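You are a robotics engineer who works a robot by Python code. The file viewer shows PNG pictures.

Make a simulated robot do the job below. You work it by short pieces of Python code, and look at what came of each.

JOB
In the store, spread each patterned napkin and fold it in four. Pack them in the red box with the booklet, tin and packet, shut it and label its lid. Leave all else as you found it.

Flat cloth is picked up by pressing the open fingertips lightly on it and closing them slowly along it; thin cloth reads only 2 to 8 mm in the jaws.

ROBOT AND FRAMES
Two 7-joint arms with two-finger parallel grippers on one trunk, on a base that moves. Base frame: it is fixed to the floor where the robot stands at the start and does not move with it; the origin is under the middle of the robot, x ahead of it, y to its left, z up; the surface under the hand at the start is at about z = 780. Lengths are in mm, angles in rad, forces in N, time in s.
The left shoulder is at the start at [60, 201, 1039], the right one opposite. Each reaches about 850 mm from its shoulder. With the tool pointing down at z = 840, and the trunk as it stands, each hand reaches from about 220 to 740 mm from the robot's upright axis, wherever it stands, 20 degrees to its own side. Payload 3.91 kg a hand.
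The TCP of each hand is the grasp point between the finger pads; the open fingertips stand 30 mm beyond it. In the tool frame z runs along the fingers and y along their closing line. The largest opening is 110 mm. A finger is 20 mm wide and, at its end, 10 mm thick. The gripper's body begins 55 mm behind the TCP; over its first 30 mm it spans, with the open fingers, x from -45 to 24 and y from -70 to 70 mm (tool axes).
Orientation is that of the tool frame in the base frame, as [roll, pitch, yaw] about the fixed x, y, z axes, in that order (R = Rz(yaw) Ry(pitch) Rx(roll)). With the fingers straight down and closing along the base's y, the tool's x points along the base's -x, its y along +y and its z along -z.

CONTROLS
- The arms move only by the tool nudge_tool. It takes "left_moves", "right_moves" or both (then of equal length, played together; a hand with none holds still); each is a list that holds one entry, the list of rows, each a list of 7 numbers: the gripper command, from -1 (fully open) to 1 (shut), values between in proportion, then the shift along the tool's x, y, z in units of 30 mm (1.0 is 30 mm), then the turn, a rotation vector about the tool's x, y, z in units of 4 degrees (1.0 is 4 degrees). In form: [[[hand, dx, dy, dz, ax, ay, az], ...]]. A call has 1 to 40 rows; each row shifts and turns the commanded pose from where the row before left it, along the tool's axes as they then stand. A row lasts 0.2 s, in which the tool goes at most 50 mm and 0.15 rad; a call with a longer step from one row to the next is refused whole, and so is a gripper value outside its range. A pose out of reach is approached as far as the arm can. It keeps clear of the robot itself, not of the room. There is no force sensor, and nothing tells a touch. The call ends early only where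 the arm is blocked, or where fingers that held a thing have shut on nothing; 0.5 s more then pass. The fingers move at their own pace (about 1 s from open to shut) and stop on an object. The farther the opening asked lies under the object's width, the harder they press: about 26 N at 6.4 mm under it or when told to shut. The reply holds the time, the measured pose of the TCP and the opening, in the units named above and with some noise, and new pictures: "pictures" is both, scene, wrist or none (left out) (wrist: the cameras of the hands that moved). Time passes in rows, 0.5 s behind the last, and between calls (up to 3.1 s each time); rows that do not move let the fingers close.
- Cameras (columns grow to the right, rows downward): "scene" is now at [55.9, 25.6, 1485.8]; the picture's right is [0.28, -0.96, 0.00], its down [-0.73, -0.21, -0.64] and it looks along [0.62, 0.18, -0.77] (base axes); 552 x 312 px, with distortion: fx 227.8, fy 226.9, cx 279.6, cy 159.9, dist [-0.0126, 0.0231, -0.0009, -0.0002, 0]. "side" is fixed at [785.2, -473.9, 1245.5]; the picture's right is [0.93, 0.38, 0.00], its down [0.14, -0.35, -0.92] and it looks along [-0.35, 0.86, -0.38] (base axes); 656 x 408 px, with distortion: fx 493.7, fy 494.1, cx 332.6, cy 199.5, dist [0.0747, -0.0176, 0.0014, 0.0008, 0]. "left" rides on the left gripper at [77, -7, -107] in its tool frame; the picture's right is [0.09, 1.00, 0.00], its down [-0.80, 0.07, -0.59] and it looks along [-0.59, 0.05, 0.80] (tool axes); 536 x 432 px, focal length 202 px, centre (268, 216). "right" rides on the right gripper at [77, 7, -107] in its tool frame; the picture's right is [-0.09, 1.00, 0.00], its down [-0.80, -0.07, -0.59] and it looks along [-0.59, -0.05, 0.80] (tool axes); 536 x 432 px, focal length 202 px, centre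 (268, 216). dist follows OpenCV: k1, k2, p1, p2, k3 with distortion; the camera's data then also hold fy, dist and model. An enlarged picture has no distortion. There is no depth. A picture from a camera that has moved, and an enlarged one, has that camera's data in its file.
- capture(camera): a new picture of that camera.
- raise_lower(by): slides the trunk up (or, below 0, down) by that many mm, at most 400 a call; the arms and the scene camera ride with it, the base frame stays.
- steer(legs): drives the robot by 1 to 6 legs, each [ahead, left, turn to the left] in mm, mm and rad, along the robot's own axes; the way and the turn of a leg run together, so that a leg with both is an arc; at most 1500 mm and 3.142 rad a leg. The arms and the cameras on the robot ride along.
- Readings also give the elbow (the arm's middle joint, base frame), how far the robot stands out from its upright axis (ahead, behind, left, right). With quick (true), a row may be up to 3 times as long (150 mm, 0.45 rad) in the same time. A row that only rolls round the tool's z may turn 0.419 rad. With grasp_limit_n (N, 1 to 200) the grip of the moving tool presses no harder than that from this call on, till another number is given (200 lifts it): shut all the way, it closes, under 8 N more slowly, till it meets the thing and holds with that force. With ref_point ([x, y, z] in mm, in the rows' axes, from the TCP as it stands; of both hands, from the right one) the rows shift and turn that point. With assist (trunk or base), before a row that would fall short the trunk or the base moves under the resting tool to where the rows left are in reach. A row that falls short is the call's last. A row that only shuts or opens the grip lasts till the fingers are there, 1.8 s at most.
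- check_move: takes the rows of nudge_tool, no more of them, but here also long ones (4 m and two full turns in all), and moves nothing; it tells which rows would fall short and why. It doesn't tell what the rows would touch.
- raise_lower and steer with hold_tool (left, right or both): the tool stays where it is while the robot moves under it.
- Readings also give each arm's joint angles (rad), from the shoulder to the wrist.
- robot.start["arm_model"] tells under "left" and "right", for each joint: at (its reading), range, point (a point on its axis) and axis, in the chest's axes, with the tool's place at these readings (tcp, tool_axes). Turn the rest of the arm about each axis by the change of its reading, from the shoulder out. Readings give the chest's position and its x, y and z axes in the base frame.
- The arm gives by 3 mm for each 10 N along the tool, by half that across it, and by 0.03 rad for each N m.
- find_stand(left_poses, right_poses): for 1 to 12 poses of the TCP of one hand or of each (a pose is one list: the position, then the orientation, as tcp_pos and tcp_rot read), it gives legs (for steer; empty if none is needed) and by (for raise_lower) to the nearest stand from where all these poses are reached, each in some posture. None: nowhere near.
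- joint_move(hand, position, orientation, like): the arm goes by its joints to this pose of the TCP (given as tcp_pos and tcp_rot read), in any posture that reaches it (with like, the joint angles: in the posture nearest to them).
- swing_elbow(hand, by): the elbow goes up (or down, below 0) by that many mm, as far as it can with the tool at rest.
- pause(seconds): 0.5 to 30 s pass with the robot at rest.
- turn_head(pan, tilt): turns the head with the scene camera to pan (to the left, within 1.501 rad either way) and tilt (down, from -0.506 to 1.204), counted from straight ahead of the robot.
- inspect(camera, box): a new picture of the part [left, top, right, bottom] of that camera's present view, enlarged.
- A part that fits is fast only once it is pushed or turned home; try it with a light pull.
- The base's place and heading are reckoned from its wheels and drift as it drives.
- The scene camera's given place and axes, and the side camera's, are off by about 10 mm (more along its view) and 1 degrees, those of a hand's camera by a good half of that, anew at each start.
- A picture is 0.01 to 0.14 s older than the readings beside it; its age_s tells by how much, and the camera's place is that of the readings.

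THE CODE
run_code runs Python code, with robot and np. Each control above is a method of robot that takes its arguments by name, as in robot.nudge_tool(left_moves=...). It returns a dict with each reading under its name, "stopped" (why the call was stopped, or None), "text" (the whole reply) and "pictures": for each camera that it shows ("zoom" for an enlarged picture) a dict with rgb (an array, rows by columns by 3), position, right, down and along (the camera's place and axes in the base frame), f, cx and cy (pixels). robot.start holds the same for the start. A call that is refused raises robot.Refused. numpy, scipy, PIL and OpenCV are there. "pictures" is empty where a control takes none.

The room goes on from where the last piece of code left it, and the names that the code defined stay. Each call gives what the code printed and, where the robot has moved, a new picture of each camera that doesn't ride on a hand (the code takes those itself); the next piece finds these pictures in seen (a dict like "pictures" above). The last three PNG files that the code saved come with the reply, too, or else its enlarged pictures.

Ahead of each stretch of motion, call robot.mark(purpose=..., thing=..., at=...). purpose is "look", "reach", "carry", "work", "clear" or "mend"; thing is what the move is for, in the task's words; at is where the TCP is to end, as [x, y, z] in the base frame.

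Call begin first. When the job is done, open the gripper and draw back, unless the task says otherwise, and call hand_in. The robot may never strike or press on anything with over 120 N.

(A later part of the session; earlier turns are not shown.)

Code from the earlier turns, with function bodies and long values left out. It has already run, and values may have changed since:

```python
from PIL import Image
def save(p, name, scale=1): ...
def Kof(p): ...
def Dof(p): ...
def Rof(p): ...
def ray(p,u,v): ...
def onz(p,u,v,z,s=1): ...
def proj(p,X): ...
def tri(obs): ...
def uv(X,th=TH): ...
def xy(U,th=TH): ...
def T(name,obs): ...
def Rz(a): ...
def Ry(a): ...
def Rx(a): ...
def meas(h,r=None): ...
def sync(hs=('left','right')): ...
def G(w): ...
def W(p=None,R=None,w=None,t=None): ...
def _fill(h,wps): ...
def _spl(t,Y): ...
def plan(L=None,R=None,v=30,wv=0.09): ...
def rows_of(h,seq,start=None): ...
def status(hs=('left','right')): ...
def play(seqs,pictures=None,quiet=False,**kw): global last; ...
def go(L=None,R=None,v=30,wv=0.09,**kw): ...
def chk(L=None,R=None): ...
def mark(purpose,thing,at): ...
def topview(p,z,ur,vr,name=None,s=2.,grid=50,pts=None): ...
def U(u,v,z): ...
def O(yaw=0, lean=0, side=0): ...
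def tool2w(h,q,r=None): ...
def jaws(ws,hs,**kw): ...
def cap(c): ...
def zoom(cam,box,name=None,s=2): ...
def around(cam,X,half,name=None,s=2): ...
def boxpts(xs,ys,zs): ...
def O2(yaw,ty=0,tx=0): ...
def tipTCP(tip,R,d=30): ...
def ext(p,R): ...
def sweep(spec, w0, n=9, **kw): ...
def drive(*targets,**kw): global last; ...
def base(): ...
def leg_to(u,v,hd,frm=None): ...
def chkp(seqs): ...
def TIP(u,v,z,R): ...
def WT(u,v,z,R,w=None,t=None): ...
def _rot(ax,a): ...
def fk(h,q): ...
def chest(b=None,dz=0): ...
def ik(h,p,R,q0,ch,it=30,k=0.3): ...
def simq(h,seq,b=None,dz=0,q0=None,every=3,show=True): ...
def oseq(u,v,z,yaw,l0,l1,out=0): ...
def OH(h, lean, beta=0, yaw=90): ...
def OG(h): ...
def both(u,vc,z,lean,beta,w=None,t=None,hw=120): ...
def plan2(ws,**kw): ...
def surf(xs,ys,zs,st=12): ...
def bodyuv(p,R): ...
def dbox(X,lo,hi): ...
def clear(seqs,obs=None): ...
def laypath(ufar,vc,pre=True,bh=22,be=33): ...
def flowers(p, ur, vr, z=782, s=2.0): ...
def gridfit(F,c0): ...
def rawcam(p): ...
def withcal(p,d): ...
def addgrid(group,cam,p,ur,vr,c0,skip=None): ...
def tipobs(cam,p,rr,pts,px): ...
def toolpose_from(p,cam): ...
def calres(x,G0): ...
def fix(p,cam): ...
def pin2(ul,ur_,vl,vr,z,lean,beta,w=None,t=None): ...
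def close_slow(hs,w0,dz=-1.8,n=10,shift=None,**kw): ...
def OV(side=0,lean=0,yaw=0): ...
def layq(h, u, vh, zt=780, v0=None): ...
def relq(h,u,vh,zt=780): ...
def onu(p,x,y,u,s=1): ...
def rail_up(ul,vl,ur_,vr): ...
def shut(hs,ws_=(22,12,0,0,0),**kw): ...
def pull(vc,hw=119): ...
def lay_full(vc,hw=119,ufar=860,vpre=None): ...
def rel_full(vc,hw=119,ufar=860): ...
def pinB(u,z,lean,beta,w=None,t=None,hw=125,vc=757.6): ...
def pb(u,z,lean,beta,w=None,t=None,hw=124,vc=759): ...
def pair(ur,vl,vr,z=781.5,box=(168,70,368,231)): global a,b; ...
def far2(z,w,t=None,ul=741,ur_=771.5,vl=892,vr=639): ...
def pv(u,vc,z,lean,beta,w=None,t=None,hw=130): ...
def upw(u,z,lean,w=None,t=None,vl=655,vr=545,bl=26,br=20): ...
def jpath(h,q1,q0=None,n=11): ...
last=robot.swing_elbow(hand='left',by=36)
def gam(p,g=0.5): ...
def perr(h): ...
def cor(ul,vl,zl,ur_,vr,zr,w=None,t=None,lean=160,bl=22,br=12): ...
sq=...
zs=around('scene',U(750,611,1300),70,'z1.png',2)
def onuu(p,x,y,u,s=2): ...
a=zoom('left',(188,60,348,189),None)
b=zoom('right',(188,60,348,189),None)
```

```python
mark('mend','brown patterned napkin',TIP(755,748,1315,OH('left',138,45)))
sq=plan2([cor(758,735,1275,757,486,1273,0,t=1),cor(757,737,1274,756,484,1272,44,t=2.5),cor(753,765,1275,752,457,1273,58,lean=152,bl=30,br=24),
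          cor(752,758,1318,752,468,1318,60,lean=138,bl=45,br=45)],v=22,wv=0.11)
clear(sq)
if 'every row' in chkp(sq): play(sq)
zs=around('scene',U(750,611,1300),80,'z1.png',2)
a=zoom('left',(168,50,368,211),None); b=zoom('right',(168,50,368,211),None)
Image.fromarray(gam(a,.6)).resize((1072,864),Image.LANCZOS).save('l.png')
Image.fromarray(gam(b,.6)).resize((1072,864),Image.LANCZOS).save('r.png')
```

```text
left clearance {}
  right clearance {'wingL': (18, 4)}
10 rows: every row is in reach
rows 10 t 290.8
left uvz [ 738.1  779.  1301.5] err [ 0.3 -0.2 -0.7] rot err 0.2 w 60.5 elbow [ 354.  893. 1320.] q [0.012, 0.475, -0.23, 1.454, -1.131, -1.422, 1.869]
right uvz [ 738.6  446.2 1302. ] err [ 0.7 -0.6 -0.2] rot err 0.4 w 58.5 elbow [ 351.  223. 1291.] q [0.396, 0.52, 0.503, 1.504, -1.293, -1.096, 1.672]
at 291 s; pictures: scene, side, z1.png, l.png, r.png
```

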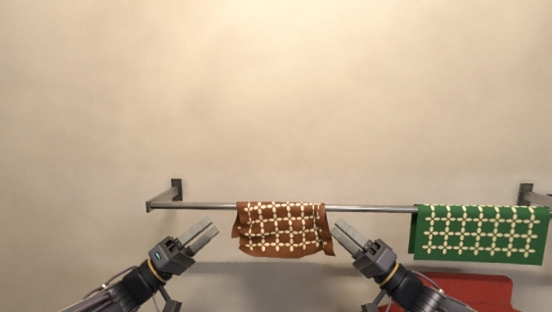

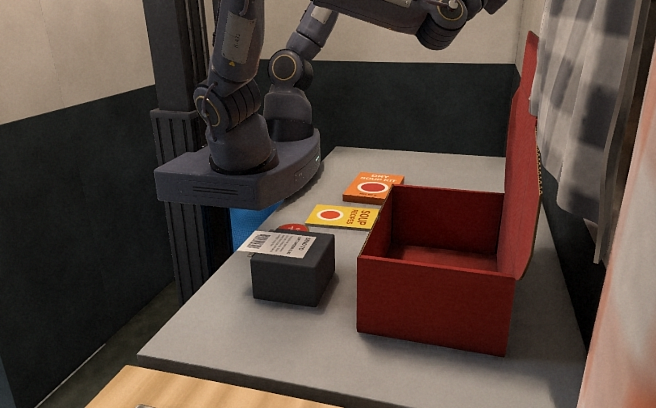

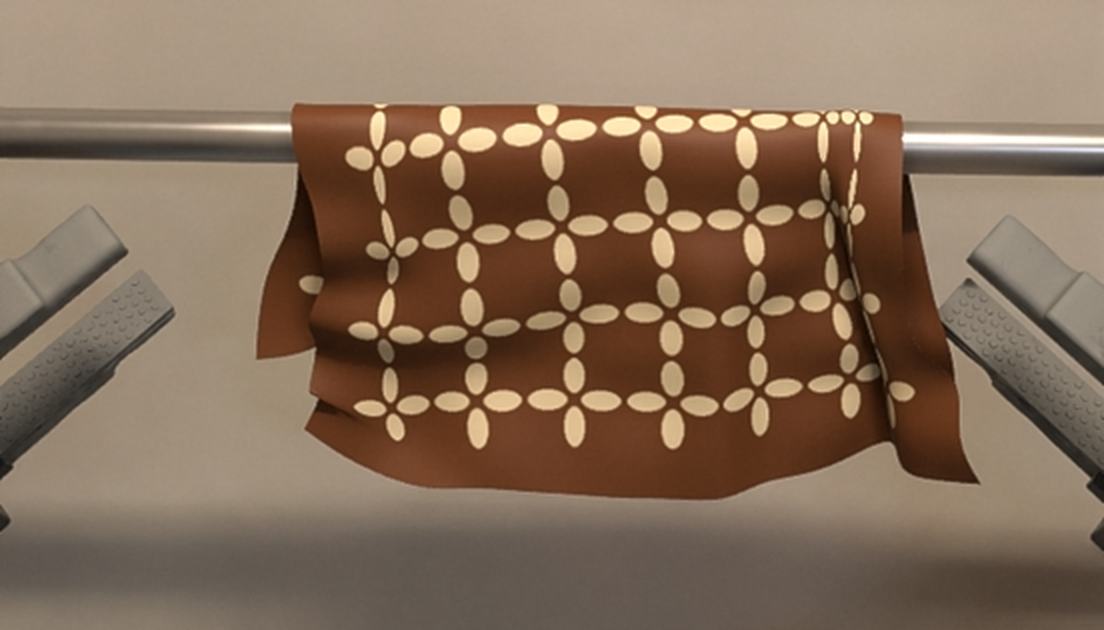

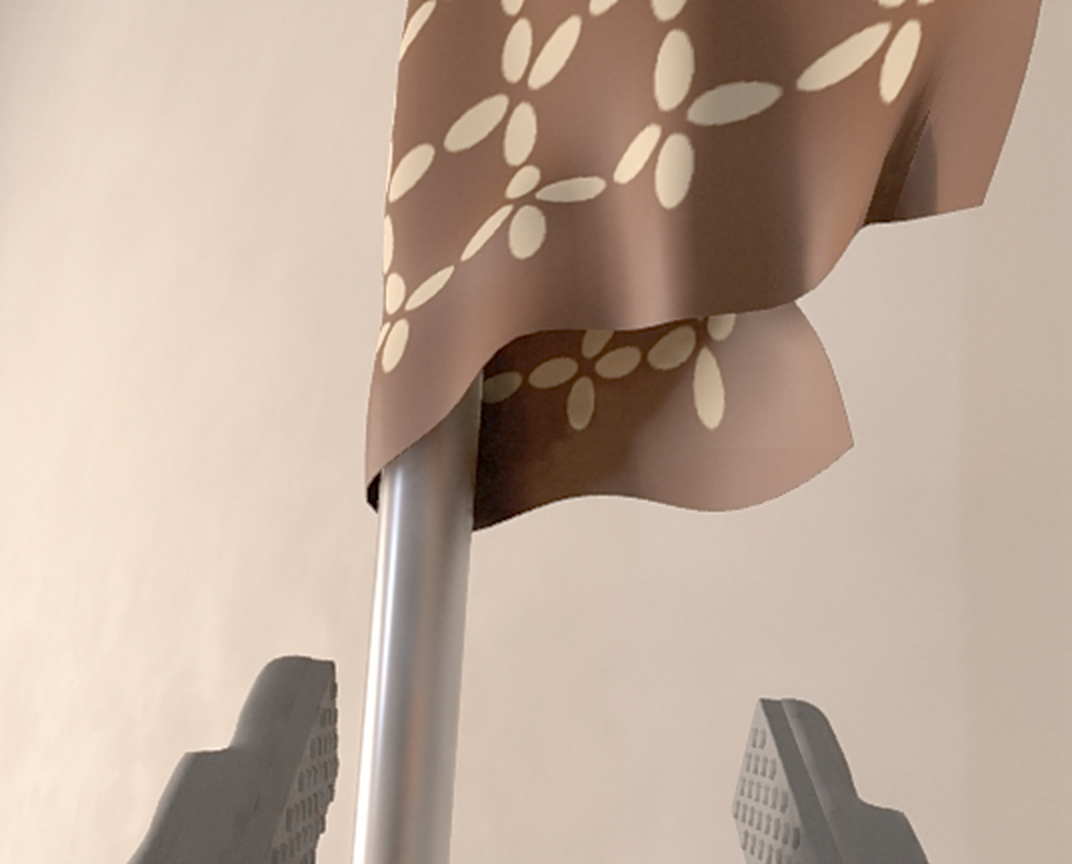

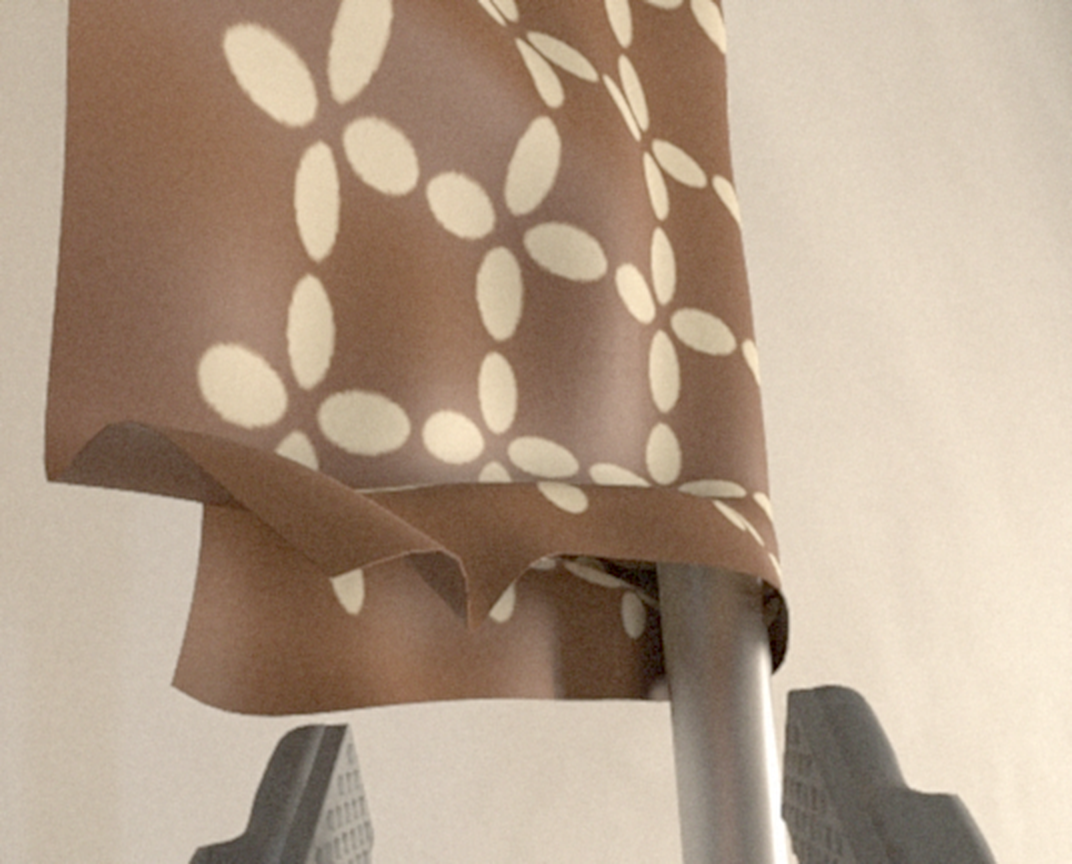

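```python
z1=around('scene',U(755,525,1345),20,'z1.png',2)
b2=zoom('right',(255,120,325,190),None); Image.fromarray(gam(b2,.5)).resize((1072,864),Image.LANCZOS).save('r.png')
a2=zoom('left',(225,95,295,160),None); Image.fromarray(gam(a2,.5)).resize((1072,864),Image.LANCZOS).save('l.png')
```

```text
at 291 s; pictures: z1.png, r.png, l.png
```

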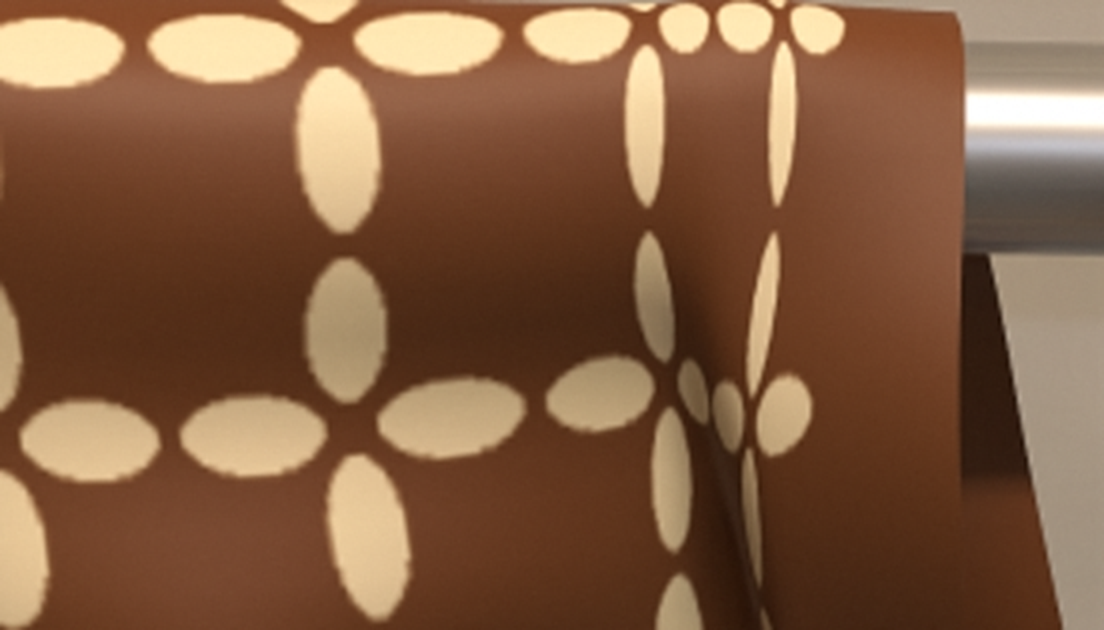

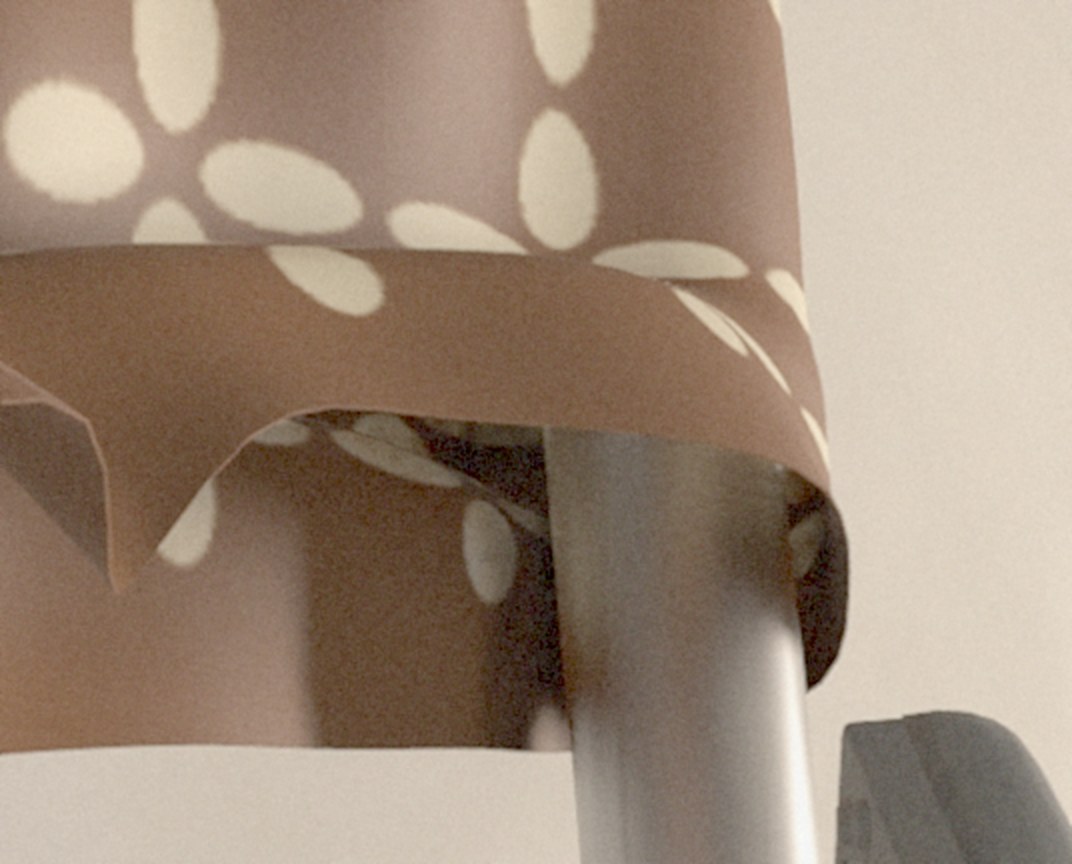

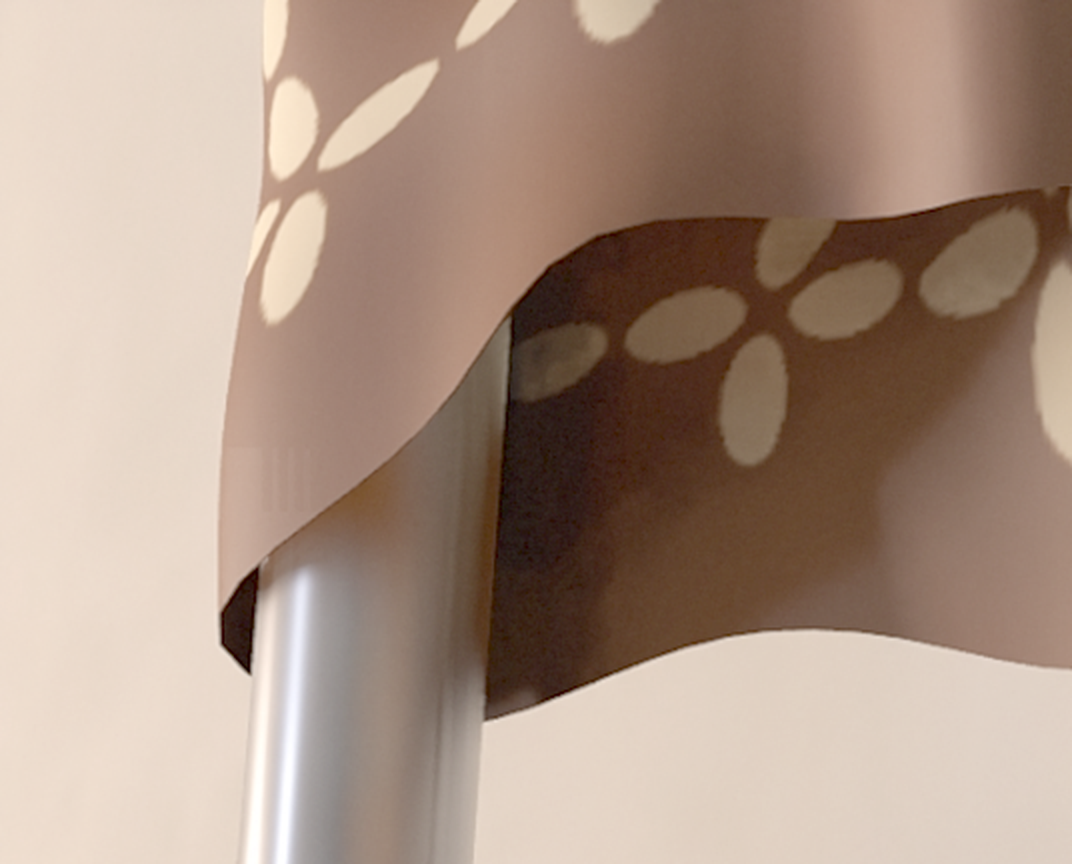

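```python
T('R f5 c6',[(zs,829,208,2),(b,663,488,2)])
T('R f5 c5',[(zs,749,216,2),(b,663,318,2)])
T('R corner front',[(zs,980,484,2),(b,331,576,2)])
T('R corner front alt',[(zs,980,484,2),(b,48,480,2)])
for xy_ in ((555,556),(600,560),(470,625)): T('R edge %s'%(xy_,),[(zs,903,215,2),(b,*xy_,2)])
for xy_ in ((555,700),(640,700)): T('R back edge %s'%(xy_,),[(zs,919,225,2),(b,*xy_,2)])
T('L f5 c1',[(zs,392,250,2),(a,524,200,2)])
for xy_ in ((490,358),(540,333)): T('L edge %s'%(xy_,),[(zs,319,245,2),(a,*xy_,2)])
for xy_ in ((520,514),(590,495)): T('L back edge %s'%(xy_,),[(zs,280,245,2),(a,*xy_,2)])
T('L corner front',[(zs,305,429,2),(a,985,204,2)])
T('L corner back',[(zs,257,358,2),(a,853,445,2)])
```

```text
R f5 c6 [ 687.9  599.9 1341.4] uv [ 751.4  518.2 1341.4] [0.5, 0.5]
R f5 c5 [ 681.1  626.9 1339.8] uv [ 747.7  545.8 1339.8] [0.5, 0.5]
R corner front [ 664.7  548.4 1257.4] uv [ 722.5  469.6 1257.4] [0.3, 0.3]
R corner front alt [ 678.   551.7 1243.3] uv [ 736.1  471.4 1243.3] [7.8, 7.8]
R edge (555, 556) [ 700.5  581.2 1330. ] uv [ 761.8  498.2 1330. ] [9.3, 9.3]
R edge (600, 560) [ 694.9  580.4 1333.4] uv [ 756.1  498.  1333.4] [7.6, 7.6]
R edge (470, 625) [ 717.2  578.  1324.5] uv [ 778.   493.1 1324.5] [6.9, 6.9]
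R back edge (555, 700) [ 706.8  567.8 1329. ] uv [ 766.6  484.1 1329. ] [0.5, 0.5]
R back edge (640, 700) [ 695.1  566.7 1335. ] uv [ 754.8  484.4 1335. ] [1.8, 1.8]
L f5 c1 [ 667.6  747.3 1326. ] uv [ 747.9  666.9 1326. ] [1.0, 1.0]
L edge (490, 358) [ 663.3  772.9 1329.3] uv [ 746.6  692.9 1329.3] [0.5, 0.5]
L edge (540, 333) [ 668.5  772.  1324.7] uv [ 751.6  691.4 1324.7] [2.8, 2.8]
L back edge (520, 514) [ 670.5  793.1 1327.4] uv [ 755.9  712.1 1327.4] [5.1, 5.1]
L back edge (590, 495) [ 679.1  792.9 1321.5] uv [ 764.5  710.9 1321.5] [1.3, 1.3]
L corner front [ 673.8  782.4 1253.6] uv [ 758.1  701.1 1253.6] [0.6, 0.6]
L corner back [ 681.1  801.9 1275.7] uv [ 767.5  719.7 1275.7] [0.6, 0.6]
at 291 s; pictures: none, as the robot has not moved
```

```python
def sid(vl,vr,z,w=None,t=None,u=757): return cor(u,vl,z,u,vr,z+2,w,t,lean=138,bl=45,br=45)
mark('mend','brown patterned napkin',TIP(757,680,1329,OH('left',138,45)))
sq=plan2([sid(712,492,1323,56),sid(680,512,1328,54),sid(680,512,1329,0,t=3)],v=18)
for h in sq: sq[h].append(sq[h][-1])
clear(sq)
if 'every row' in chkp(sq): play(sq)
zs=around('scene',U(750,600,1300),80,'z0.png',2)
e0=[perr(h) for h in ('left','right')]
for dv in (10,17,22):
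    play(plan2([sid(680+dv,512-dv,1330,0)],v=6),quiet=True)
    e=[perr(h) for h in ('left','right')]; F=((e0[0][1]-e[0][1])+(e[1][1]-e0[1][1]))/2/0.15
    print(dv,e,'N about',round(F,1),last['left_grip_width'],last['right_grip_width'])
    if F>8: break
zs=around('scene',U(750,600,1300),80,'z1.png',2)
```

```text
left clearance {'rod': (42, 8)}
  right clearance {'rod': (40, 6)}
9 rows: every row is in reach
rows 9 t 303.4
left uvz [ 743.6  700.3 1312.8] err [ 0.8 -0.9 -0.4] rot err 0.2 w 2.5 elbow [ 356.  872. 1325.] q [-0.119, 0.485, -0.164, 1.487, -1.061, -1.267, 1.754]
right uvz [ 743.3  490.  1314.8] err [ 0.5 -0.8 -0.4] rot err 0.3 w 2.0 elbow [ 364.  235. 1291.] q [0.305, 0.546, 0.527, 1.485, -1.243, -1.011, 1.611]
10 [array([ 0.5, -0.9, -0.8]), array([ 0.9, -0.1, -0.6])] N about 2.4 2.5 2.0
17 [array([ 0.6, -0.5, -1.1]), array([ 1. , -0.1,  0.1])] N about 0.7 2.5 2.0
22 [array([ 0.1, -1.8, -0.5]), array([0.3, 0.5, 0.1])] N about 7.3 2.5 2.0
at 306 s; pictures: scene, side, z0.png, z1.png
```

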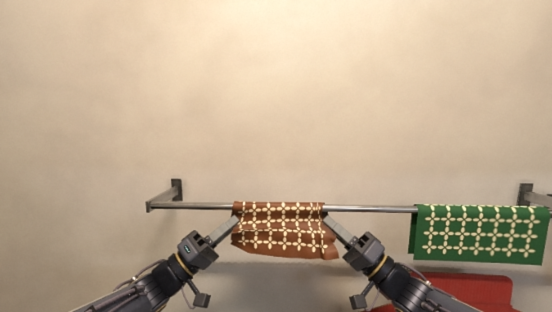

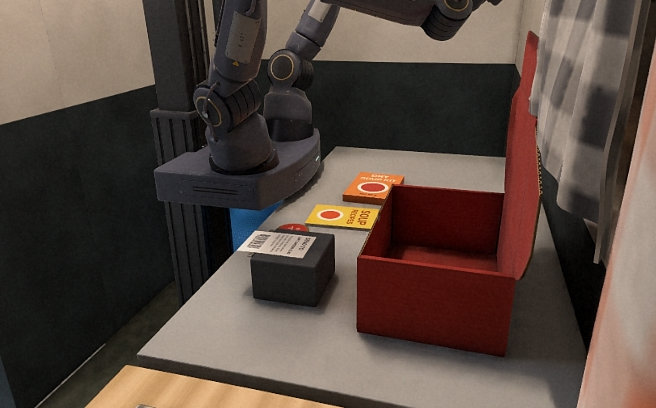

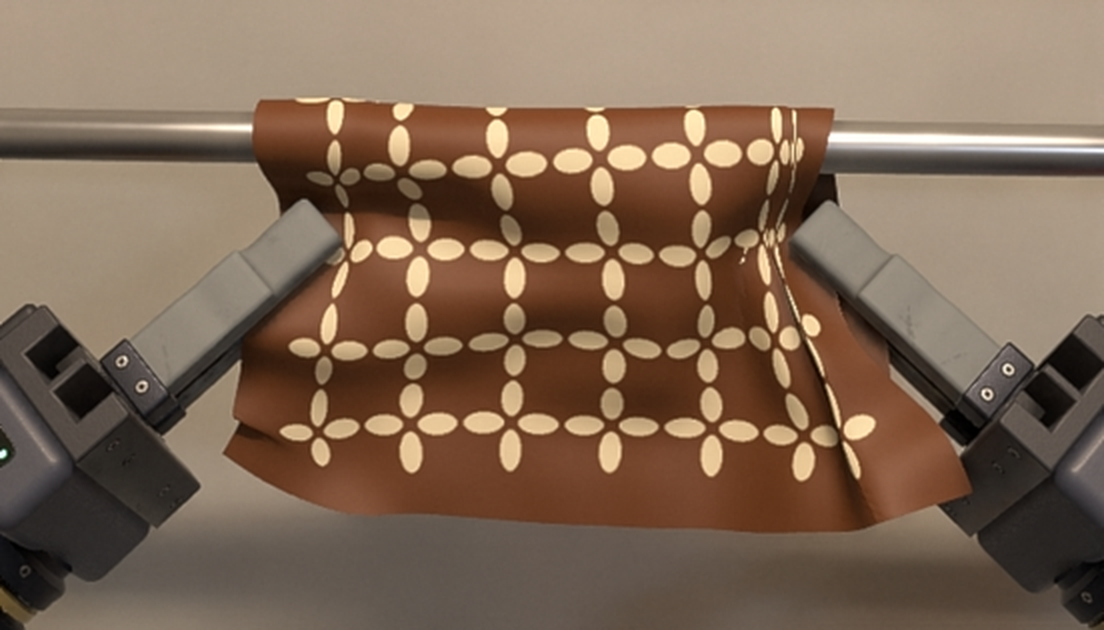

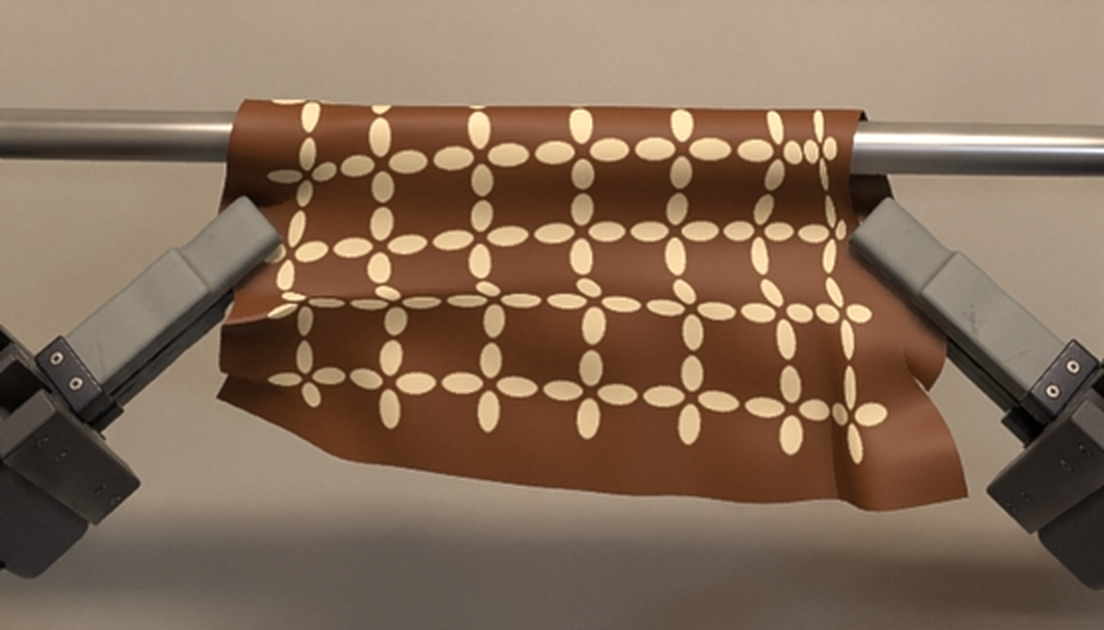

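```python
status()
mark('mend','brown patterned napkin',TIP(720,745,1215,OH('left',135,38)))
sq=plan2([sid(696,496,1330,0,t=1.5),sid(697,495,1330,40,t=3),sid(745,452,1300,56,u=745),
          cor(722,752,1235,715,440,1225,44,lean=136,bl=40,br=40),cor(728,722,1208,718,470,1200,36,lean=135,bl=35,br=35)],v=22,wv=0.11)
clear(sq)
if 'every row' in chkp(sq): play(sq)
zs=around('scene',U(750,600,1300),80,'z1.png',2)
a=zoom('left',(148,20,388,213),None); b=zoom('right',(148,20,388,213),None)
Image.fromarray(gam(a,.7)).resize((1072,864),Image.LANCZOS).save('l.png')
Image.fromarray(gam(b,.7)).resize((1072,864),Image.LANCZOS).save('r.png')
```

```text
left uvz [ 742.9  721.4 1313.7] err [ 0.1 -1.8 -0.5] rot err 0.3 w 2.5 elbow [ 355.  878. 1325.] q [-0.082, 0.476, -0.176, 1.471, -1.089, -1.299, 1.796]
right uvz [ 743.1  469.3 1316.3] err [0.3 0.5 0.1] rot err 0.4 w 2.0 elbow [ 358.  231. 1292.] q [0.34, 0.532, 0.515, 1.471, -1.276, -1.044, 1.667]
  left clearance {'rod': (41, 0)}
  right clearance {'wingL': (44, 12), 'rod': (39, 0)}
13 rows: every row is in reach
rows 13 t 314.5
left uvz [ 710.4  739.1 1189.2] err [-0.2 -0.1 -1.4] rot err 0.4 w 36.4 elbow [ 383.  885. 1305.] q [0.007, 0.574, -0.176, 1.827, -0.895, -1.567, 1.456]
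right uvz [ 701.5  452.8 1181.7] err [ 0.8  0.  -0.9] rot err 0.2 w 36.1 elbow [ 377.  205. 1261.] q [0.473, 0.642, 0.497, 1.869, -1.051, -1.318, 1.213]
at 314 s; pictures: scene, side, z1.png, l.png, r.png
```

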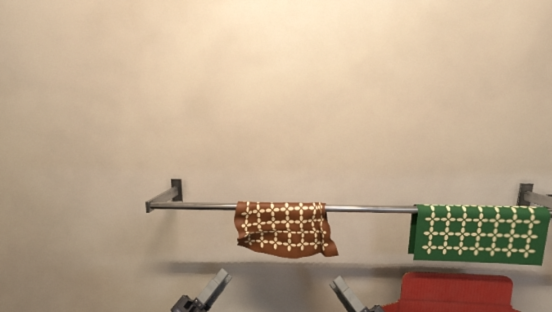

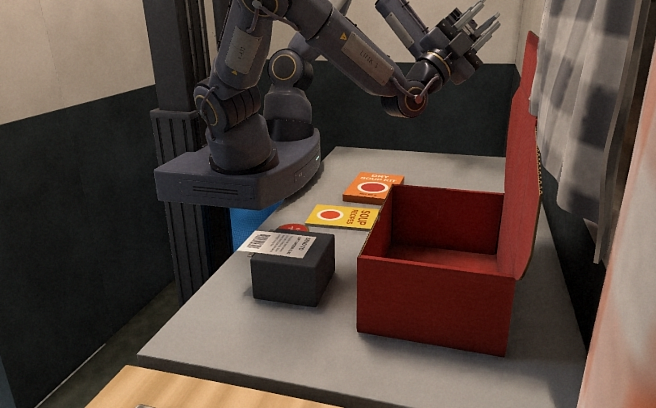

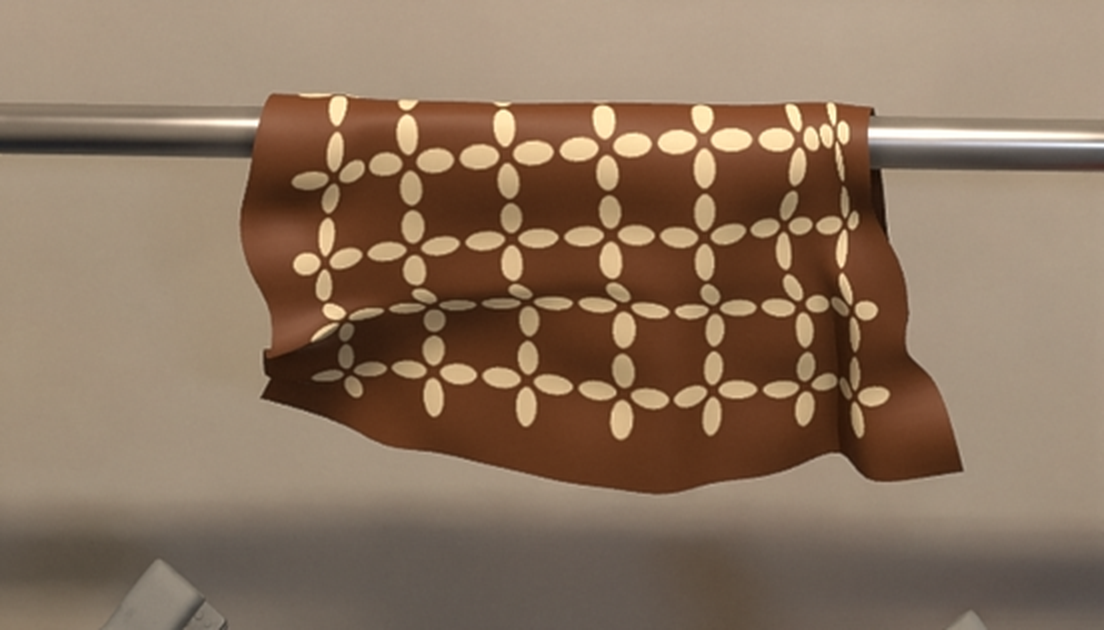

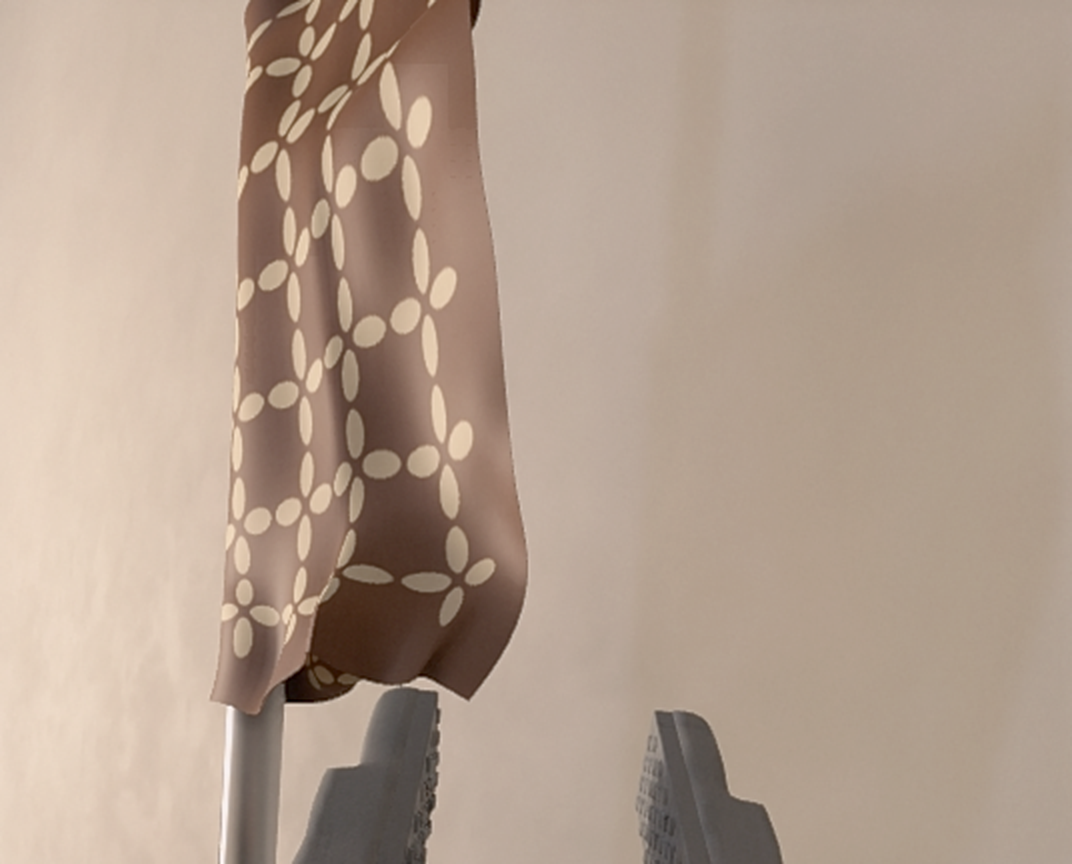

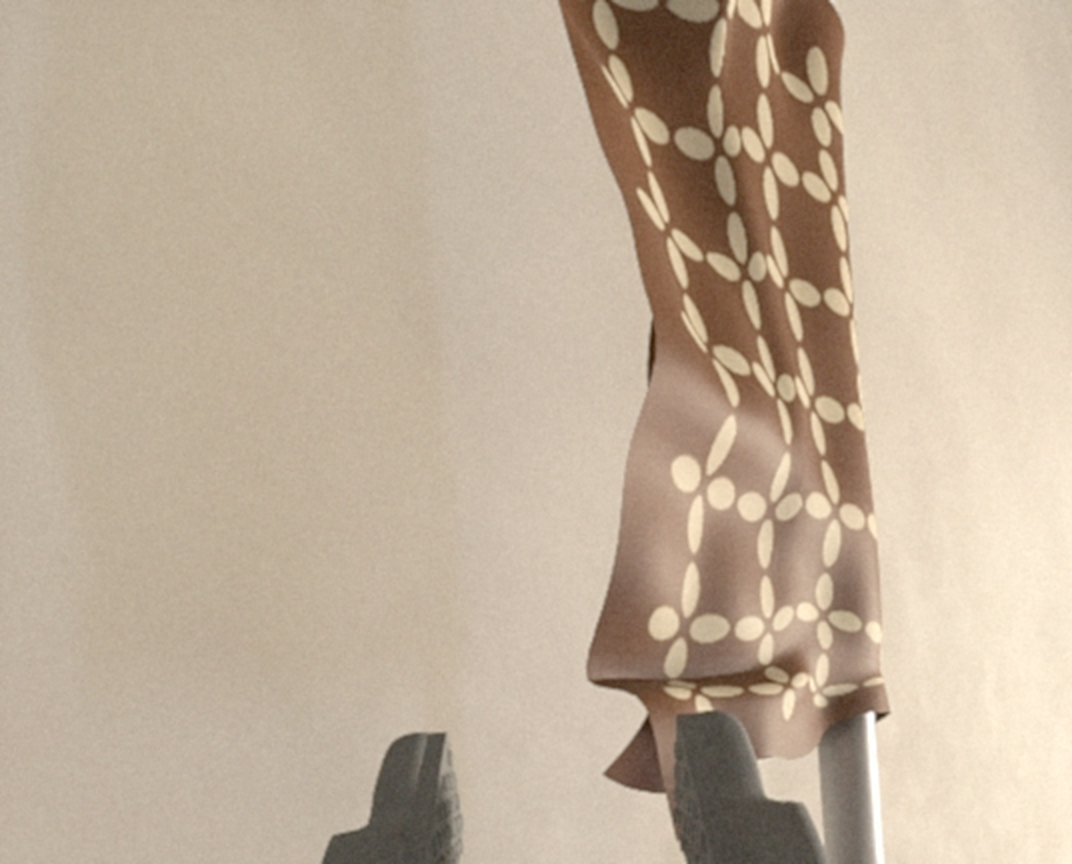

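```python
T('L corner',[(zs,261,398,2),(a,469,700,2)])
T('L hem col1',[(zs,360,436,2),(a,526,570,2)])
T('L f7c1',[(zs,349,372,2),(a,458,585,2)])
T('L f7c2',[(zs,432,369,2),(a,445,458,2)])
T('R corner a',[(zs,963,470,2),(b,604,775,2)])
T('R corner b',[(zs,963,470,2),(b,672,810,2)])
T('R corner c',[(zs,963,470,2),(b,700,850,2)])
T('R f7c7',[(zs,856,398,2),(b,696,693,2)])
T('R f7c6',[(zs,806,386,2),(b,684,631,2)])
T('R hem c7',[(zs,838,452,2),(b,589,680,2)])
b2=zoom('right',(255,150,355,231),None); Image.fromarray(gam(b2,.6)).resize((1072,864),Image.LANCZOS).save('r.png')
a2=zoom('left',(205,130,285,195),None); Image.fromarray(gam(a2,.6)).resize((1072,864),Image.LANCZOS).save('l.png')
z1=around('scene',U(745,690,1290),24,'z1.png',2)
```

```text
L corner [ 676.   786.1 1262.5] uv [ 760.6  704.5 1262.5] [0.5, 0.5]
L hem col1 [ 682.1  753.8 1247.6] uv [ 763.1  671.7 1247.6] [1.8, 1.8]
L f7c1 [ 681.6  755.6 1271.8] uv [ 762.8  673.6 1271.8] [0.0, 0.0]
L f7c2 [ 680.8  724.5 1275.3] uv [ 758.5  642.8 1275.3] [0.6, 0.6]
R corner a [ 691.7  547.6 1243.1] uv [ 749.3  465.8 1243.1] [9.4, 9.4]
R corner b [ 681.3  543.2 1250.9] uv [ 738.4  462.6 1250.9] [3.2, 3.2]
R corner c [ 678.1  538.5 1253.4] uv [ 734.7  458.3 1253.4] [2.0, 2.0]
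R f7c7 [ 686.4  576.4 1272.3] uv [ 747.3  495.  1272.3] [0.1, 0.1]
R f7c6 [ 688.7  593.4 1274.4] uv [ 751.4  511.6 1274.4] [0.3, 0.3]
R hem c7 [ 696.6  581.  1245.7] uv [ 757.9  498.5 1245.7] [0.3, 0.3]
at 314 s; pictures: r.png, l.png, z1.png
```

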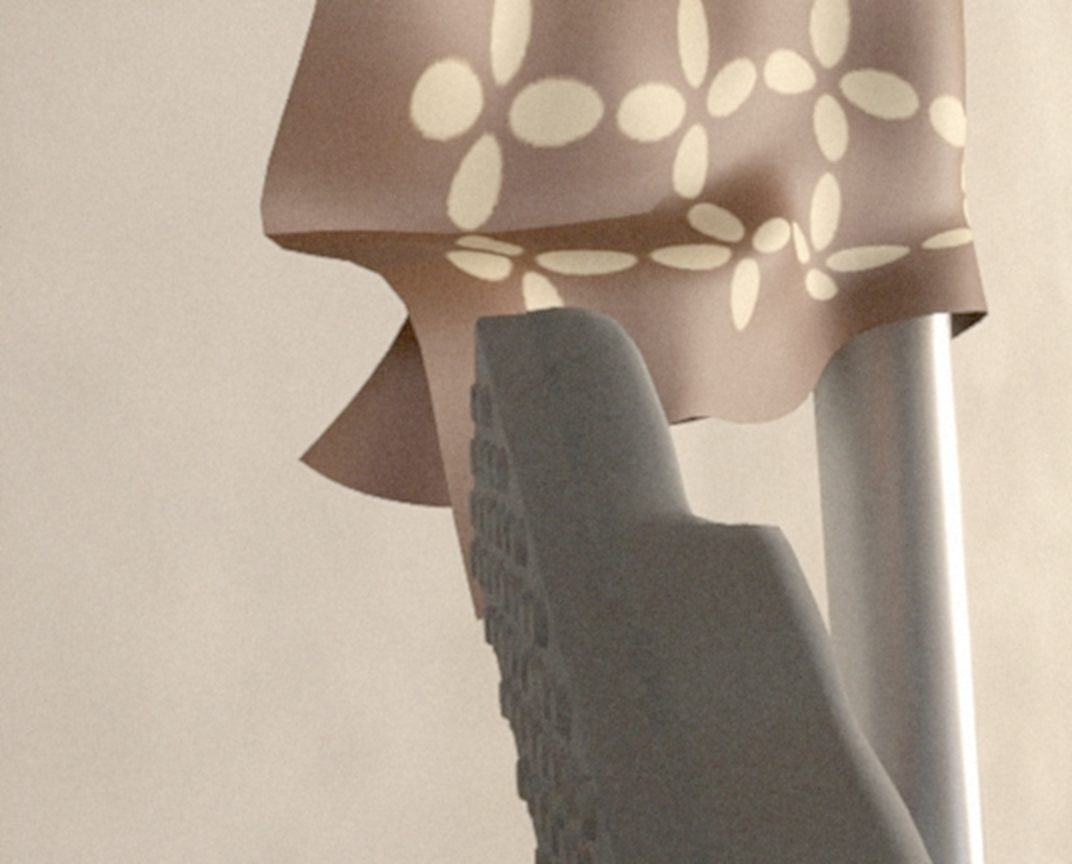

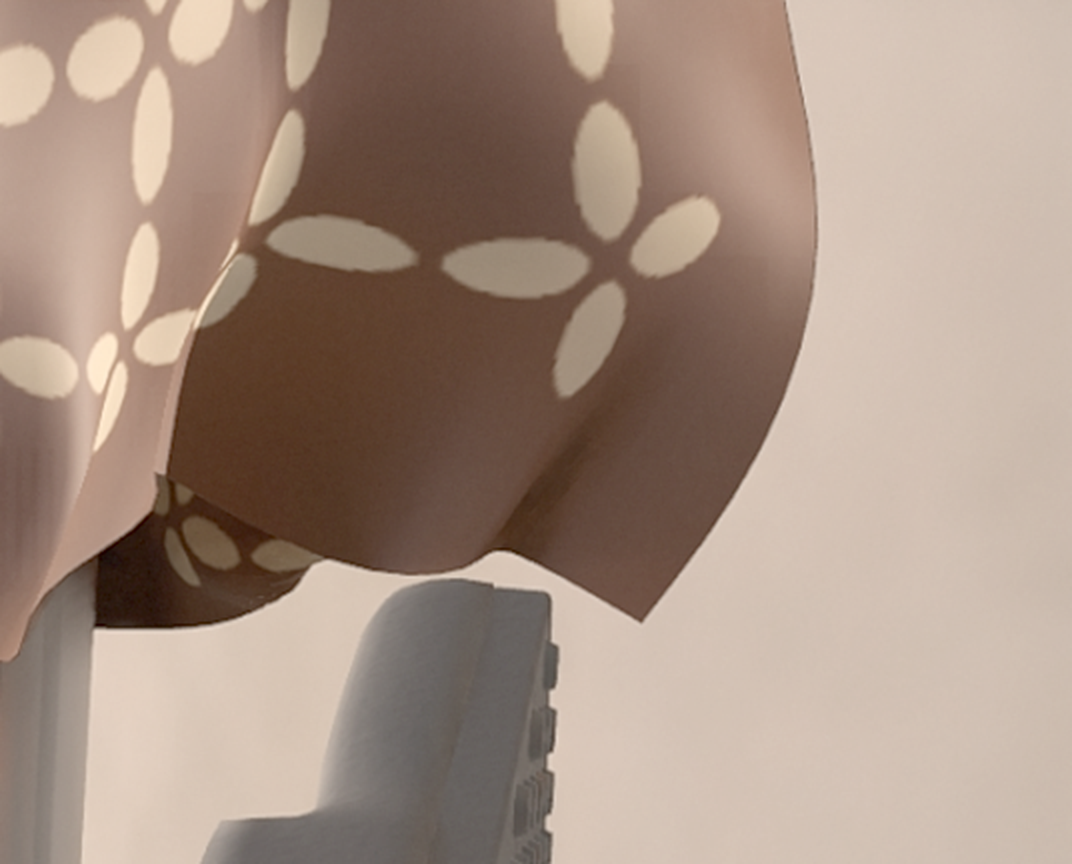

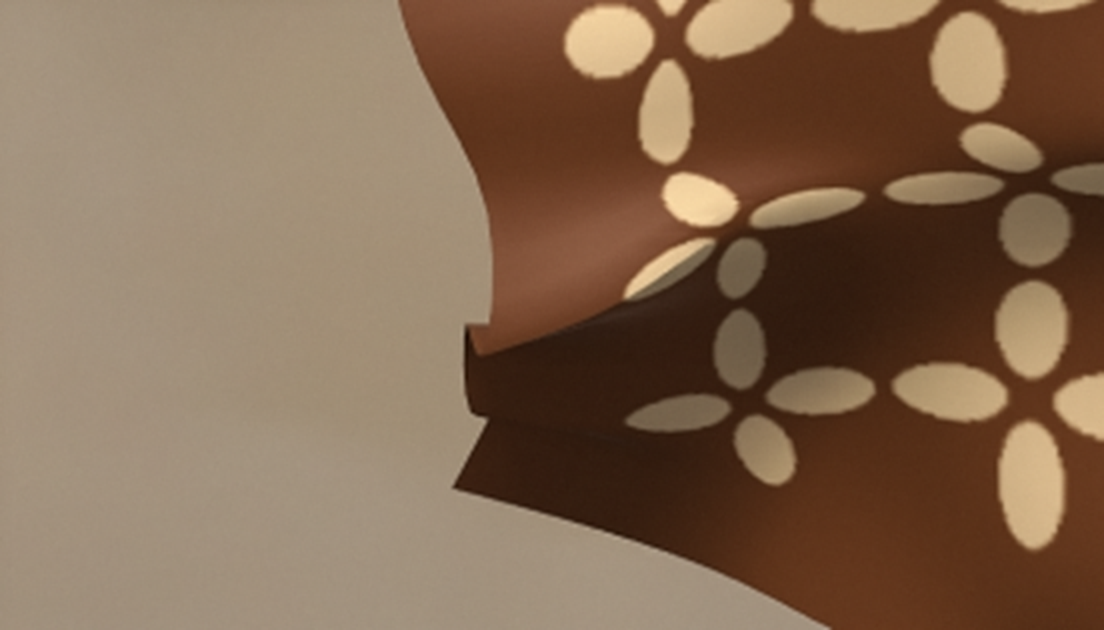

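```python
def fr(ul,vl,zl,ur_,vr,zr,wl,wr,t=None):
    return {'left':WT(ul,vl,zl,OG('left'),wl,t),'right':WT(ur_,vr,zr,OG('right'),wr,t)}
mark('mend','brown patterned napkin',TIP(763,686,1271,OG('left')))
sq=plan2([fr(740,709,1240,722,458,1238,34,44),fr(763,686,1271,743,477,1268,34,44),fr(763,686,1272,743,477,1269,0,0,t=1.5)],v=17)
for h in sq: sq[h].append(sq[h][-1])
clear(sq)
if 'every row' in chkp(sq): play(sq)
if min(last['left_grip_width'],last['right_grip_width'])>1:
    play(plan2([fr(728,690,1240,720,474,1240,0,0)],v=14))
zs=around('scene',U(750,600,1300),80,'z1.png',2)
a=zoom('left',(148,20,388,213),None); b=zoom('right',(148,20,388,213),None)
Image.fromarray(gam(a,.7)).resize((1072,864),Image.LANCZOS).save('l.png')
Image.fromarray(gam(b,.7)).resize((1072,864),Image.LANCZOS).save('r.png')
```

```text
left clearance {}
  right clearance {}
8 rows: every row is in reach
rows 8 t 316.6
left uvz [ 745.3  702.4 1253.8] err [-0.3 -0.8 -0.8] rot err 0.2 w 1.4 elbow [ 373.  871. 1316.] q [-0.091, 0.543, -0.12, 1.669, -0.833, -1.34, 1.527]
right uvz [ 726.9  459.1 1251.3] err [ 1.3 -0.7 -0.3] rot err 0.3 w 1.7 elbow [ 360.  219. 1284.] q [0.412, 0.559, 0.539, 1.733, -1.005, -1.154, 1.351]
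rows 4 t 317.8
left uvz [ 711.   707.3 1222. ] err [ 0.4  0.  -0.6] rot err 0.2 w 1.4 elbow [ 367.  874. 1319.] q [-0.086, 0.522, -0.157, 1.827, -0.833, -1.464, 1.452]
right uvz [ 703.6  456.6 1222. ] err [ 1.  -0.2 -0.6] rot err 0.3 w 1.7 elbow [ 357.  213. 1281.] q [0.45, 0.559, 0.527, 1.845, -1.007, -1.241, 1.281]
at 318 s; pictures: scene, side, z1.png, l.png, r.png
```

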